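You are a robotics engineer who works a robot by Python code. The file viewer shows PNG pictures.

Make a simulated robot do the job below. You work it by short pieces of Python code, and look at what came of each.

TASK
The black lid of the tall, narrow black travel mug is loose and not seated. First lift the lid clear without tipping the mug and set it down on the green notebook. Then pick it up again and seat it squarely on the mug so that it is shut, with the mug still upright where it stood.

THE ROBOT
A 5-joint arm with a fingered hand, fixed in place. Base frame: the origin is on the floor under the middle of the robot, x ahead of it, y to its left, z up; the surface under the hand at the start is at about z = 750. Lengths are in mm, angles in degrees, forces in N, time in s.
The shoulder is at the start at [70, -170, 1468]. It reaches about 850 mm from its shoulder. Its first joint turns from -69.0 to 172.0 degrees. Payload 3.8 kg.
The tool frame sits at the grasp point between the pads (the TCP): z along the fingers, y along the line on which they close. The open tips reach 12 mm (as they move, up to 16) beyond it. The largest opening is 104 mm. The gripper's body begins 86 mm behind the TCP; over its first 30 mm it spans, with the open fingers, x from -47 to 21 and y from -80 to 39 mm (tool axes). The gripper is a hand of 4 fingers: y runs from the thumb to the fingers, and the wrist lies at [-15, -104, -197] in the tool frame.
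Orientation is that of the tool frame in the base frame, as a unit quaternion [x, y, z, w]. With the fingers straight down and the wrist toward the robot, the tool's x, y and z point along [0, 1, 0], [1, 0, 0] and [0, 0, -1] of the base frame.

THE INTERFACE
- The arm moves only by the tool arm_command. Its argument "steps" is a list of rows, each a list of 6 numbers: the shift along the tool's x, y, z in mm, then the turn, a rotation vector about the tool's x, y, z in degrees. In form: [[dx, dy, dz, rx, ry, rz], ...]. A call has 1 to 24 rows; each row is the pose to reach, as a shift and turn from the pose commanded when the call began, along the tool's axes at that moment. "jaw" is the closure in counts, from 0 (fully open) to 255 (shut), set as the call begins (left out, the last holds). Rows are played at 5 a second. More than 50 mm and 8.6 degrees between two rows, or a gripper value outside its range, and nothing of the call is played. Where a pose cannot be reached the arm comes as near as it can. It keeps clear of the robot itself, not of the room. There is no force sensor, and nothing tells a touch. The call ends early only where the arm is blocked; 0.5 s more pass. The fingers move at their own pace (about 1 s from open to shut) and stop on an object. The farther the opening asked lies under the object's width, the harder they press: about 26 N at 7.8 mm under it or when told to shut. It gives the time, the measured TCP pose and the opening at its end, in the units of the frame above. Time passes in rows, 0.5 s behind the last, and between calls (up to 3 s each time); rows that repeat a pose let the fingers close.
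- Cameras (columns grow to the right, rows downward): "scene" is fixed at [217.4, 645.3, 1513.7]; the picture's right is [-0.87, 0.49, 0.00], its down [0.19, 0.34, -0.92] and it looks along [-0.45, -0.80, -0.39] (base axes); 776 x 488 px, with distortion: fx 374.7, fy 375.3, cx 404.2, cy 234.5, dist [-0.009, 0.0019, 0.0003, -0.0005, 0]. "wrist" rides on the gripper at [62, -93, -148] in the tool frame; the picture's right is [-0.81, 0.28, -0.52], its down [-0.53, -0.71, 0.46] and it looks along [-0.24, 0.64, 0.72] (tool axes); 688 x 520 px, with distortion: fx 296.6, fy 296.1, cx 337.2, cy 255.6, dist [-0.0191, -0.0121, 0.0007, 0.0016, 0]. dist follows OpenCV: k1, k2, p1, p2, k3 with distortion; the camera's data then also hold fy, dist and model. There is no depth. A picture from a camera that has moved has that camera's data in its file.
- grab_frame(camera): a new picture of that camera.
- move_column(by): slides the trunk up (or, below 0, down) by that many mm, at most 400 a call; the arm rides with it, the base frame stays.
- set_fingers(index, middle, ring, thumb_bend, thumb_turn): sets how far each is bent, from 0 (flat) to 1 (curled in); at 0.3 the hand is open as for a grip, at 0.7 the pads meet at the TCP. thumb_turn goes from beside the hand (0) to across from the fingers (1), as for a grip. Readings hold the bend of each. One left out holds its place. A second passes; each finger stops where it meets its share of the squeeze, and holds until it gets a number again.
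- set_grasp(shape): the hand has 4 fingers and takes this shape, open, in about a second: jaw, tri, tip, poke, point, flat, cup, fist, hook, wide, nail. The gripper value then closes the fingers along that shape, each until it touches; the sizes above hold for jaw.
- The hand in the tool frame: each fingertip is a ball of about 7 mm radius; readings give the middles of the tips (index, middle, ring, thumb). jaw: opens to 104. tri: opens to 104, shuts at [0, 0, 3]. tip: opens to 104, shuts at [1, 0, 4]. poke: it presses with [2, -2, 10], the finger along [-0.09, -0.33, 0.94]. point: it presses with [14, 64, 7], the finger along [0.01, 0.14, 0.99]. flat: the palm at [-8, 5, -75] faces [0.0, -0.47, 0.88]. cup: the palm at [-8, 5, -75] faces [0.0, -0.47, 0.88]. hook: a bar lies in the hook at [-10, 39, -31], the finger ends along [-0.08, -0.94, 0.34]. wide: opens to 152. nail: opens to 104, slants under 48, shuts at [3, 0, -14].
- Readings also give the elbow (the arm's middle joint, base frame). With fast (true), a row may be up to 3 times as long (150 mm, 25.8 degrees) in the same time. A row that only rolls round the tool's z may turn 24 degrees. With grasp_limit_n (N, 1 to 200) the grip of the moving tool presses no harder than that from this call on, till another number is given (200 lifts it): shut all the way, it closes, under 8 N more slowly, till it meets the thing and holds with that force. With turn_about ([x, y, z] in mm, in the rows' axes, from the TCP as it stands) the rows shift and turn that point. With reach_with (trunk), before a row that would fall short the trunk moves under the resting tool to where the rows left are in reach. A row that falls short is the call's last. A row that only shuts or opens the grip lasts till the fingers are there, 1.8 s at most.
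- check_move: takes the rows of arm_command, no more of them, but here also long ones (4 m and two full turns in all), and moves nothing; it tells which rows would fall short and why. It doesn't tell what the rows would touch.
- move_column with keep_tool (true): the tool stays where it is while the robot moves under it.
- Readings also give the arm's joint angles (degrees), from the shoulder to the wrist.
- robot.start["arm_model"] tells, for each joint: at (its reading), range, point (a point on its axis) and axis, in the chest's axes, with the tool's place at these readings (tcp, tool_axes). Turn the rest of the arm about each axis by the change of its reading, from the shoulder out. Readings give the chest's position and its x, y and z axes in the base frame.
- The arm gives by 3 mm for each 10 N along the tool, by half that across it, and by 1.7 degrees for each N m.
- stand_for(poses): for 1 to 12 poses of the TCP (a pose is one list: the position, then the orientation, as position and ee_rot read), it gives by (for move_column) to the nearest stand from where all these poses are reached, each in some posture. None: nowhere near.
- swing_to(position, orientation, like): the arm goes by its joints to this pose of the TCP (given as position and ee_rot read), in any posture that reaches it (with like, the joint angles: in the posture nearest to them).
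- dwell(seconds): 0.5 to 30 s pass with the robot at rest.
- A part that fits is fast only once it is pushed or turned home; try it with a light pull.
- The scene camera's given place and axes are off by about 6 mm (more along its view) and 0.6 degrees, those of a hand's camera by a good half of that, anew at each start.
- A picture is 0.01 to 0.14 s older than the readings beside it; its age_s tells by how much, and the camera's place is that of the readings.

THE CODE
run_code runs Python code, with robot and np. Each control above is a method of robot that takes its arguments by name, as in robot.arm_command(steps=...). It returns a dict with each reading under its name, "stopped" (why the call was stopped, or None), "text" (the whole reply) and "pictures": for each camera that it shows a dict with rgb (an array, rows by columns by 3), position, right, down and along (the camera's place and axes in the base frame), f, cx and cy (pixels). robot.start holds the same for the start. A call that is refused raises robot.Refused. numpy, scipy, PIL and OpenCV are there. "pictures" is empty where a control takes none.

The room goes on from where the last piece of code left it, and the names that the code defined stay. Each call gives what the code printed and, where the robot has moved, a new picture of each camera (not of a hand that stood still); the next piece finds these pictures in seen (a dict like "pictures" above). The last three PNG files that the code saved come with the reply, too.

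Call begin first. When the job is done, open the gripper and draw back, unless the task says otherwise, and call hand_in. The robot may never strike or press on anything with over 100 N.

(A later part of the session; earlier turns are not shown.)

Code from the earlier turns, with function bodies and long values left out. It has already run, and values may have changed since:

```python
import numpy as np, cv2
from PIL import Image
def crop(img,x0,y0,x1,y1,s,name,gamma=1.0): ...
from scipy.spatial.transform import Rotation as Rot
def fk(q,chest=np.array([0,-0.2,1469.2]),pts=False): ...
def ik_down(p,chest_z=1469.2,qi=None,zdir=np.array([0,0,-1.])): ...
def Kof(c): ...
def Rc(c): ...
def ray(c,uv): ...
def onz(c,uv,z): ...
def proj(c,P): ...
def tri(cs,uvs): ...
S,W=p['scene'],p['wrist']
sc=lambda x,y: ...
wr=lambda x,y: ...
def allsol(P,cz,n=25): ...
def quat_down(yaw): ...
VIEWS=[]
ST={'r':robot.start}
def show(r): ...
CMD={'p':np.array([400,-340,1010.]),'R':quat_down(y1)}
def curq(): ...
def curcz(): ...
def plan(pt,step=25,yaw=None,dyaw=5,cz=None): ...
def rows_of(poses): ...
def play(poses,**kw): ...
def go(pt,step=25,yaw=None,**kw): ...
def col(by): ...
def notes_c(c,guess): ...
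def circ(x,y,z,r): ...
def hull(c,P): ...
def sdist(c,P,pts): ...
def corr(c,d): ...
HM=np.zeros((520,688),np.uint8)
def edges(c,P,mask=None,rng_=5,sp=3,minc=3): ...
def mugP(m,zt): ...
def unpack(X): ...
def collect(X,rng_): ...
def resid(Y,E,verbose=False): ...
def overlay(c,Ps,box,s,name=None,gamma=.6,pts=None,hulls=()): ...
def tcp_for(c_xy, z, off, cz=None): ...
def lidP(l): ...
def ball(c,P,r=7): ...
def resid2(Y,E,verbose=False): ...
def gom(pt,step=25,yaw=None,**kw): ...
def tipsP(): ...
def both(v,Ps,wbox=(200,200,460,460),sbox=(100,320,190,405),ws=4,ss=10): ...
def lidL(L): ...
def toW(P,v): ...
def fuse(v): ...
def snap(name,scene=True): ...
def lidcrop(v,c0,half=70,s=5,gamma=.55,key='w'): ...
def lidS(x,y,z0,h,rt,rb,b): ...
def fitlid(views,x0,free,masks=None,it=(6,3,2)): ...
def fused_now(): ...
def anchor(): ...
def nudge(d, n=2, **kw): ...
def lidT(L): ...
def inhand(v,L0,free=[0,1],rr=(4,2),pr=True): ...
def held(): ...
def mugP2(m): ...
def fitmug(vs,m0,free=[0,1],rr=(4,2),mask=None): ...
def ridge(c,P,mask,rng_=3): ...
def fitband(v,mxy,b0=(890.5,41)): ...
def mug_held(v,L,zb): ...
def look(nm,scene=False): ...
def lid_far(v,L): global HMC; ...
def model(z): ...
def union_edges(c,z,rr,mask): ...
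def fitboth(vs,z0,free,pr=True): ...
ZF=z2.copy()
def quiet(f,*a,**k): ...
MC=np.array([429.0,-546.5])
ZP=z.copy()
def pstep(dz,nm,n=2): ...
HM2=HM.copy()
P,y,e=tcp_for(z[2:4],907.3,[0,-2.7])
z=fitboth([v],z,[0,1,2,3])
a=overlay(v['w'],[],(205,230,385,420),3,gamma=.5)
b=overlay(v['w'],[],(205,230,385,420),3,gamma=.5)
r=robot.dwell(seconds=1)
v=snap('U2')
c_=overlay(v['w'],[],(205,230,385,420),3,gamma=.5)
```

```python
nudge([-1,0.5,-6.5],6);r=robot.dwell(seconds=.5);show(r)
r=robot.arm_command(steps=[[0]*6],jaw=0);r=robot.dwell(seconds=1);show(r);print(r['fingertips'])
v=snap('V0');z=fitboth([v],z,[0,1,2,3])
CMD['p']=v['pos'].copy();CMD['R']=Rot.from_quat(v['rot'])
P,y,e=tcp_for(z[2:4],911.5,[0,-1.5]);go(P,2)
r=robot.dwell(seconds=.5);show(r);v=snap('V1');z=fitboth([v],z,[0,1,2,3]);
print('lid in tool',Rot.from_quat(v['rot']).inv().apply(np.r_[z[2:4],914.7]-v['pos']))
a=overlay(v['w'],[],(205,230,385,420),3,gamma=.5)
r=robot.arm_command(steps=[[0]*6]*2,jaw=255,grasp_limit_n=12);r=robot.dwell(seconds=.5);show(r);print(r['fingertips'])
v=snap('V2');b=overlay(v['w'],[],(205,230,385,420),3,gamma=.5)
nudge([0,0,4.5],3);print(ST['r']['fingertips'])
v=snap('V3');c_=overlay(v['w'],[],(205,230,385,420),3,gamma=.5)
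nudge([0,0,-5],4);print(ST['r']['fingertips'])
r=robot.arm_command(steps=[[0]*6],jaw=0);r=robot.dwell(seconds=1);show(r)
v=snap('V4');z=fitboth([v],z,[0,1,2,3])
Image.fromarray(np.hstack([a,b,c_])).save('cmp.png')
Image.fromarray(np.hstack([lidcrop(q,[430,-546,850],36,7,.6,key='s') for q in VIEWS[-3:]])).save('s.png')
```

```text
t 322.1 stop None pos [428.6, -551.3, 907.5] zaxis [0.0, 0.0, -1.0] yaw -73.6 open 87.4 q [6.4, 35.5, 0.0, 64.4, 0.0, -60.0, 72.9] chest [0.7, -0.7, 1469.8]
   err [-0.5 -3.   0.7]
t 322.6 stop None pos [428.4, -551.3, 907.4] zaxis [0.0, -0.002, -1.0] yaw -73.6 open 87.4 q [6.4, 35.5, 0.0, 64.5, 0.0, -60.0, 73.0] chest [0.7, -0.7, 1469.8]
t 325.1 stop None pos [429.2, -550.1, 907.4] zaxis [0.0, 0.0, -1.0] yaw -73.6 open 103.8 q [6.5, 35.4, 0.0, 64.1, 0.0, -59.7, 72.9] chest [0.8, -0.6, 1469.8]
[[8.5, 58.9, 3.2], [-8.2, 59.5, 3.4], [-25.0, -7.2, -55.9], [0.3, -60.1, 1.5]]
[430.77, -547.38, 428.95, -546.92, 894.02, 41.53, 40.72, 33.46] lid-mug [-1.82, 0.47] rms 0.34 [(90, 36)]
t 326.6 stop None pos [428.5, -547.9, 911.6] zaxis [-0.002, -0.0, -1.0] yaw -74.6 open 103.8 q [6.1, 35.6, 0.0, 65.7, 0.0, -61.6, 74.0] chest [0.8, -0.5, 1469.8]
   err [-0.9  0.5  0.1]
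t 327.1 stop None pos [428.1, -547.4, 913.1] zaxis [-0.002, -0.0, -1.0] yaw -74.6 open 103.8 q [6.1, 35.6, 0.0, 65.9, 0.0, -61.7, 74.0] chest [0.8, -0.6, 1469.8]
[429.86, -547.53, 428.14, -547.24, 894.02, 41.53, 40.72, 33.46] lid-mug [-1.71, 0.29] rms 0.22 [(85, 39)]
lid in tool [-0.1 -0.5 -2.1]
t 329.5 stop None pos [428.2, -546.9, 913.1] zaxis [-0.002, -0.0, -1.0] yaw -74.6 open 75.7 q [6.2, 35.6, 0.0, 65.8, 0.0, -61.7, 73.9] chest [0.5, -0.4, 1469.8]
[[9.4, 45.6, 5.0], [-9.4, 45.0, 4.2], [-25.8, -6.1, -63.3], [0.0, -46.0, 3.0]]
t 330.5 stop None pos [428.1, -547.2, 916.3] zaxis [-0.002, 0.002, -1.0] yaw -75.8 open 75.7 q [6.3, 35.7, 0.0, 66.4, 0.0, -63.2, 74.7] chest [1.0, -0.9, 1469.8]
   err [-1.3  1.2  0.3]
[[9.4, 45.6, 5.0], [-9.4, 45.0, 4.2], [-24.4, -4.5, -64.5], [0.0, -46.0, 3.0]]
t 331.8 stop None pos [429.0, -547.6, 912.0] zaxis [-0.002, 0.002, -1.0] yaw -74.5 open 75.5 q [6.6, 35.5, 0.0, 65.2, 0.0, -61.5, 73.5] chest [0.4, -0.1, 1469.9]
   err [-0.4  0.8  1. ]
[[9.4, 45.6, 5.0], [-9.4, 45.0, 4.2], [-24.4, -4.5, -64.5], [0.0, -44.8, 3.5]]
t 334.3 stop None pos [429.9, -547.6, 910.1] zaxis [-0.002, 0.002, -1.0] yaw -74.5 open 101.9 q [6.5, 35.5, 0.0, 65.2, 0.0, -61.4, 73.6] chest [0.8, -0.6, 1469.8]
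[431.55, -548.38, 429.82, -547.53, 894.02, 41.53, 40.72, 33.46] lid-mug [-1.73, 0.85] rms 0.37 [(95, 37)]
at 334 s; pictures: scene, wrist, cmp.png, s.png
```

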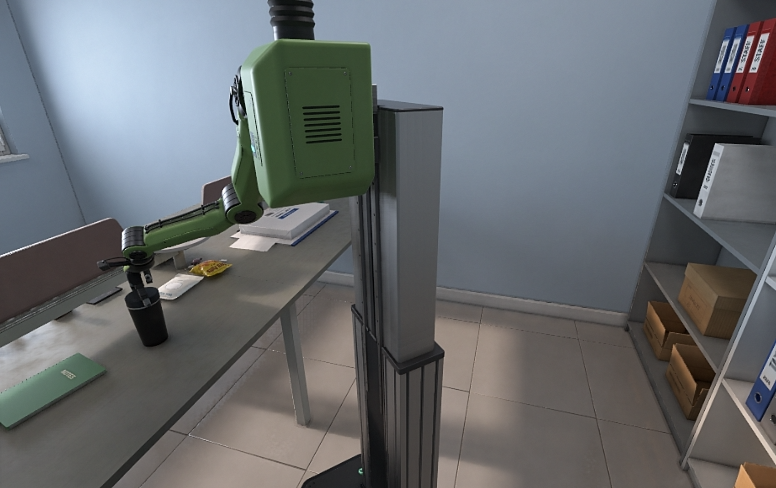

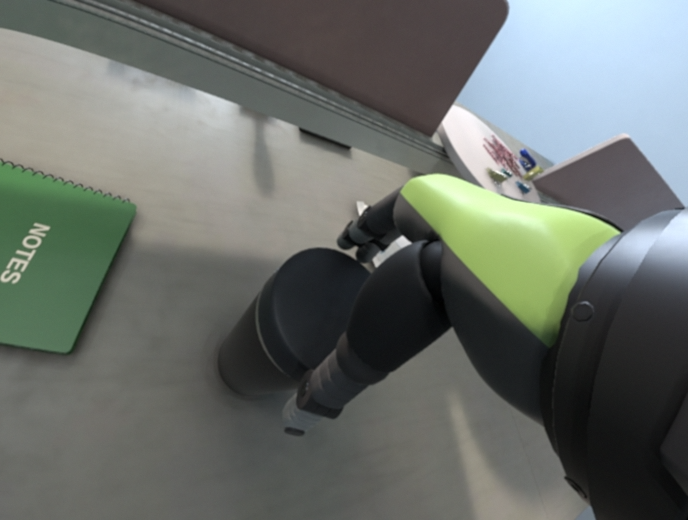

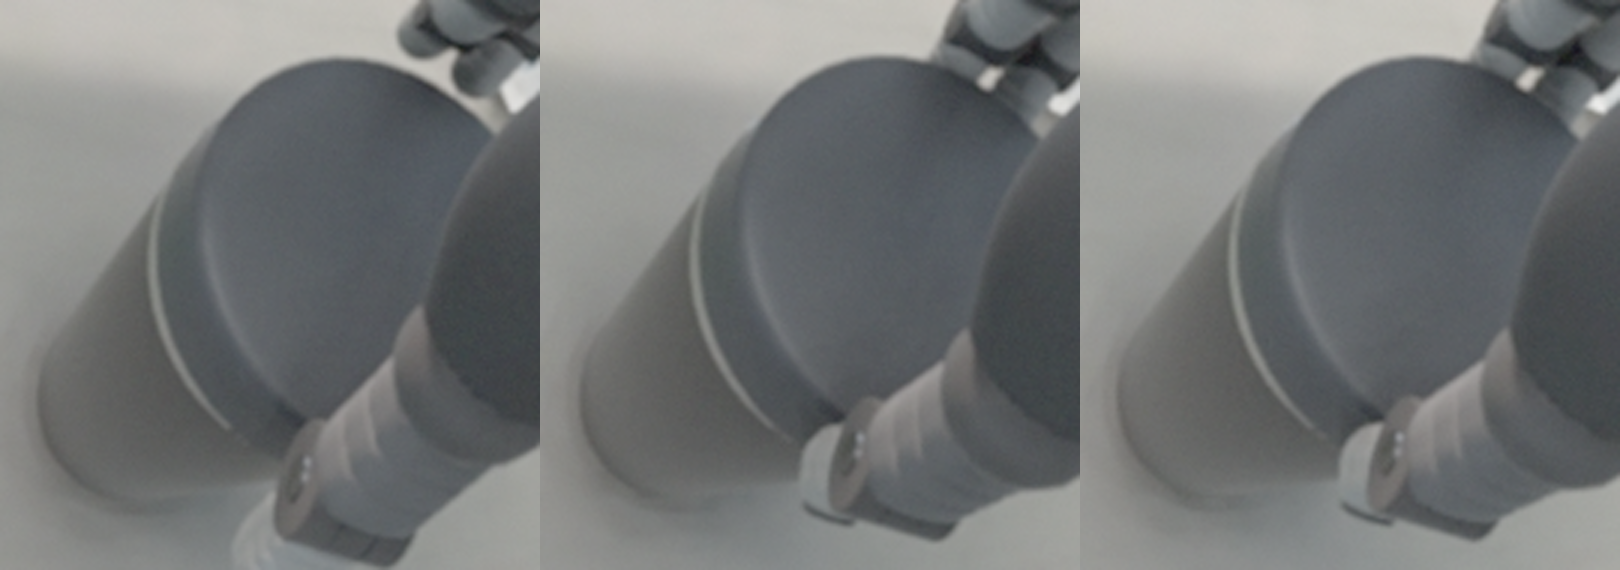

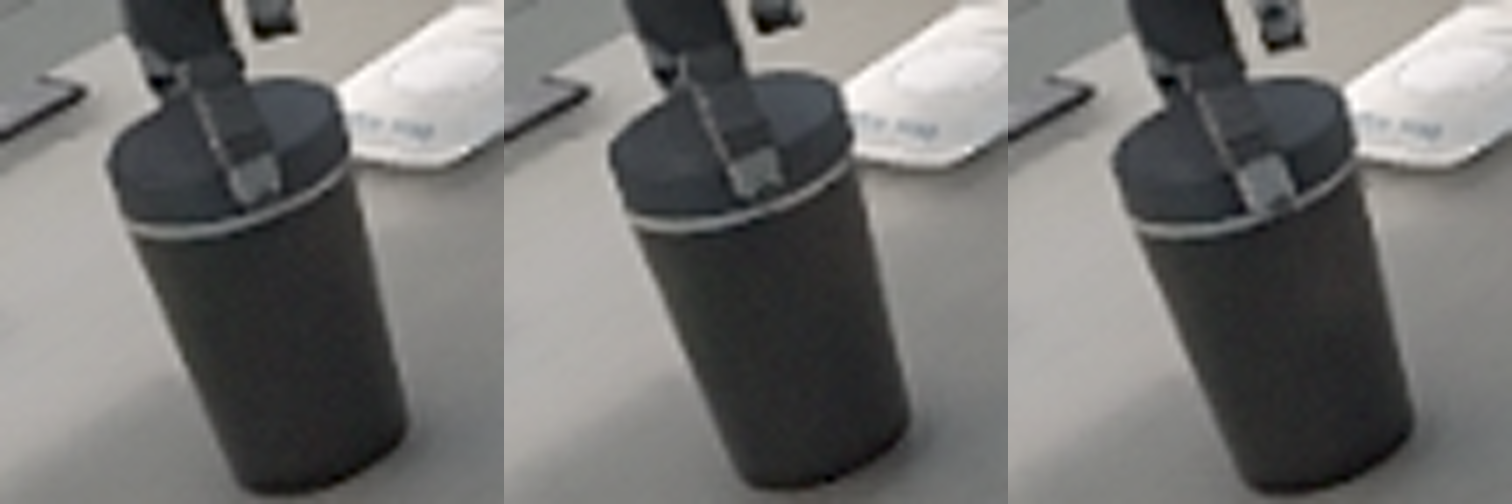

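```python
nudge([0,0,45],8)
gom([385,-470,965],15)
gom([370,-420,985],15)
r=robot.dwell(seconds=3);show(r)
v=snap('W');z=fitboth([v],z,[0,1,2,3]);fitboth([v],z,[0,1,2,3,4])
a=overlay(S,[],(0,190,350,440),2,gamma=.8);b=overlay(v['s'],[],(0,190,350,440),2,gamma=.8)
Image.fromarray(np.hstack([a,b])).save('cmp.png')
Image.fromarray(np.hstack([lidcrop(v,[430,-546,850],70,5,.55),lidcrop(v,[430,-546,850],35,10,.6,key='s')])).save('s.png')
```

```text
t 336.4 stop None pos [427.0, -548.8, 955.4] zaxis [0.002, -0.002, -1.0] yaw -87.7 open 101.9 q [8.0, 37.3, 0.0, 72.4, 0.0, -77.2, 83.3] chest [0.8, -0.6, 1469.8]
   err [-2.4 -0.4 -0.6]
t 338.3 stop None pos [383.2, -469.2, 965.7] zaxis [-0.006, -0.001, -1.0] yaw -76.4 open 101.9 q [-7.8, 37.1, 0.0, 97.0, 0.0, -83.0, 83.6] chest [0.9, -0.6, 1469.8]
   err [-1.8  0.8  0.7]
t 339.6 stop None pos [372.8, -419.5, 985.9] zaxis [0.003, 0.003, -1.0] yaw -62.6 open 101.9 q [-15.0, 37.3, 0.0, 110.0, 0.0, -81.5, 77.0] chest [0.4, -0.3, 1469.8]
   err [2.8 0.5 0.9]
t 342.6 stop None pos [372.6, -418.9, 986.1] zaxis [0.006, 0.001, -1.0] yaw -62.6 open 101.9 q [-15.0, 37.3, 0.0, 109.9, 0.0, -81.5, 77.1] chest [0.8, -0.5, 1469.8]
[431.14, -550.29, 429.38, -549.37, 894.02, 41.53, 40.72, 33.46] lid-mug [-1.77, 0.92] rms 0.16 [(115, 37)]
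[431.14, -550.3, 429.16, -548.73, 894.59, 41.53, 40.72, 33.46] lid-mug [-1.98, 1.58] rms 0.16 [(115, 38)]
at 343 s; pictures: scene, wrist, cmp.png, s.png
```

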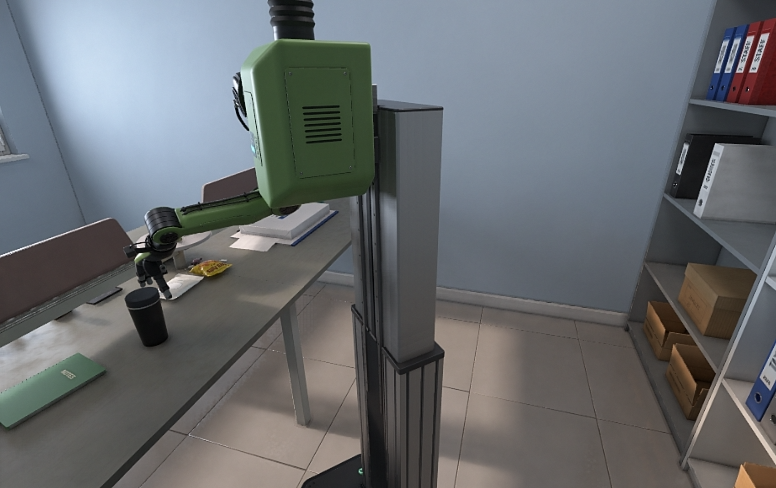

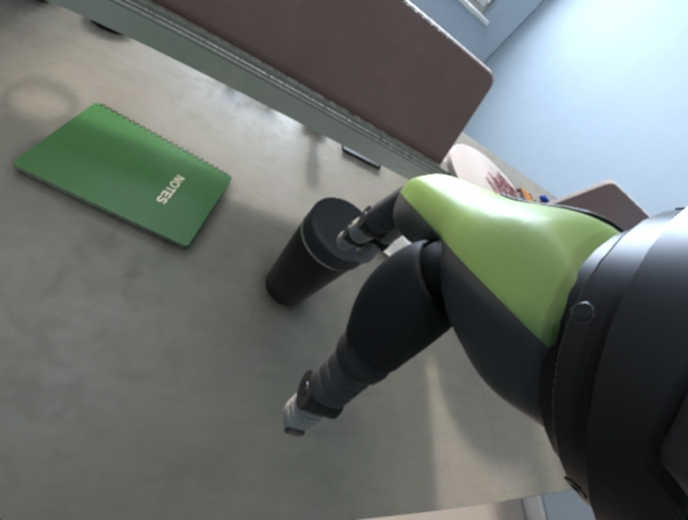

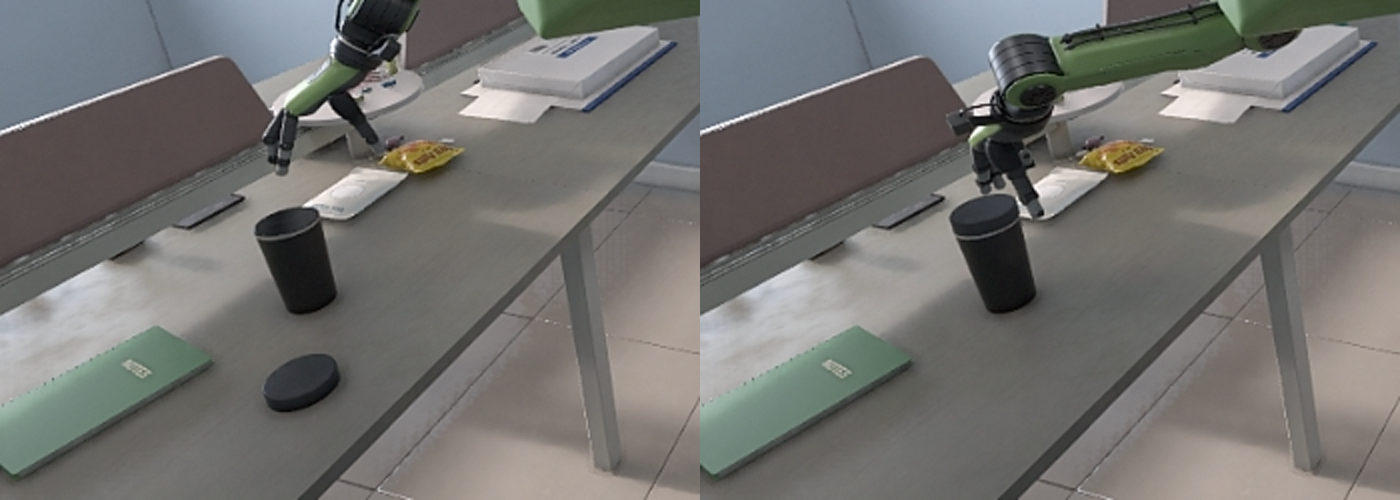

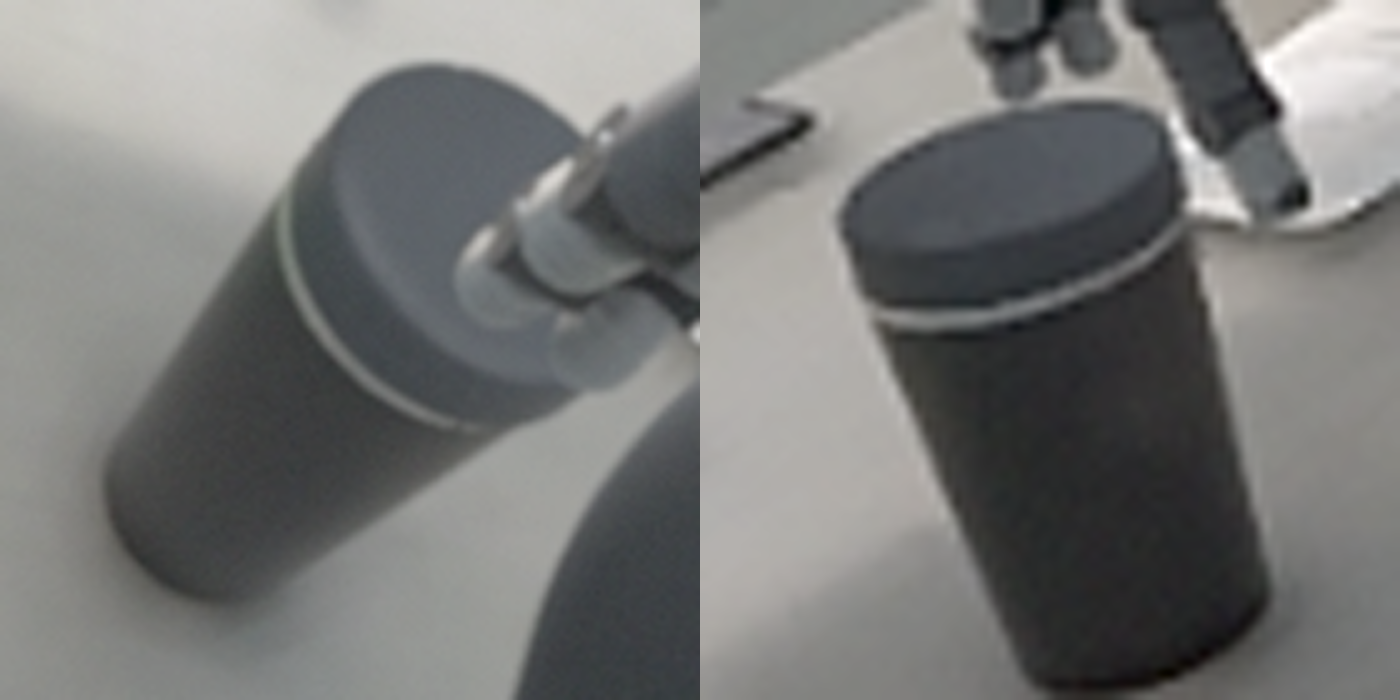

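```python
gom([365,-350,1015],15);r=robot.dwell(seconds=2);show(r)
```

```text
t 344.2 stop None pos [366.0, -348.4, 1017.6] zaxis [0.0, 0.0, -1.0] yaw -43.9 open 101.9 q [-19.3, 34.3, 0.0, 123.6, 0.0, -81.3, 62.2] chest [0.6, -0.3, 1469.8]
   err [1.  1.6 2.6]
t 346.2 stop None pos [364.7, -348.5, 1017.6] zaxis [0.0, 0.0, -1.0] yaw -43.9 open 101.9 q [-19.3, 34.3, 0.0, 123.5, 0.0, -81.1, 62.2] chest [0.8, -0.5, 1469.8]
at 346 s; pictures: scene, wrist
```

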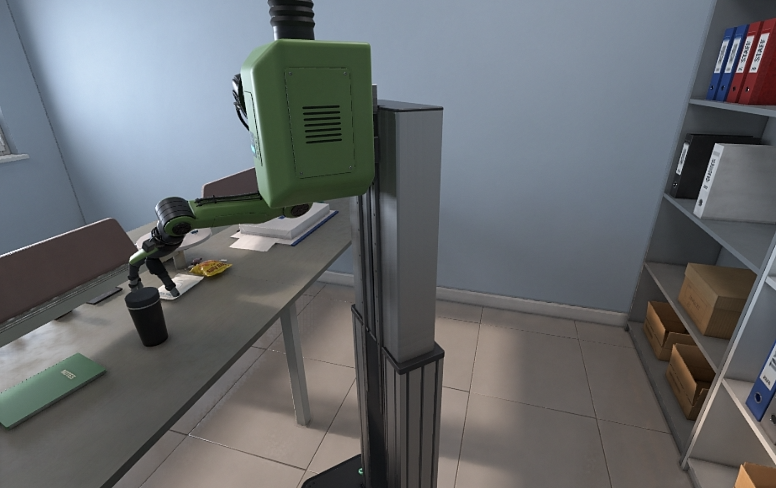

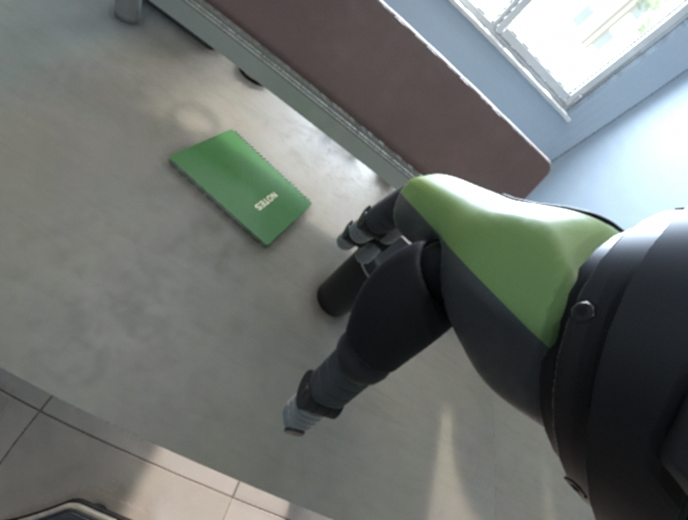

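Request:
hand_in()

```text
Handed in.
```

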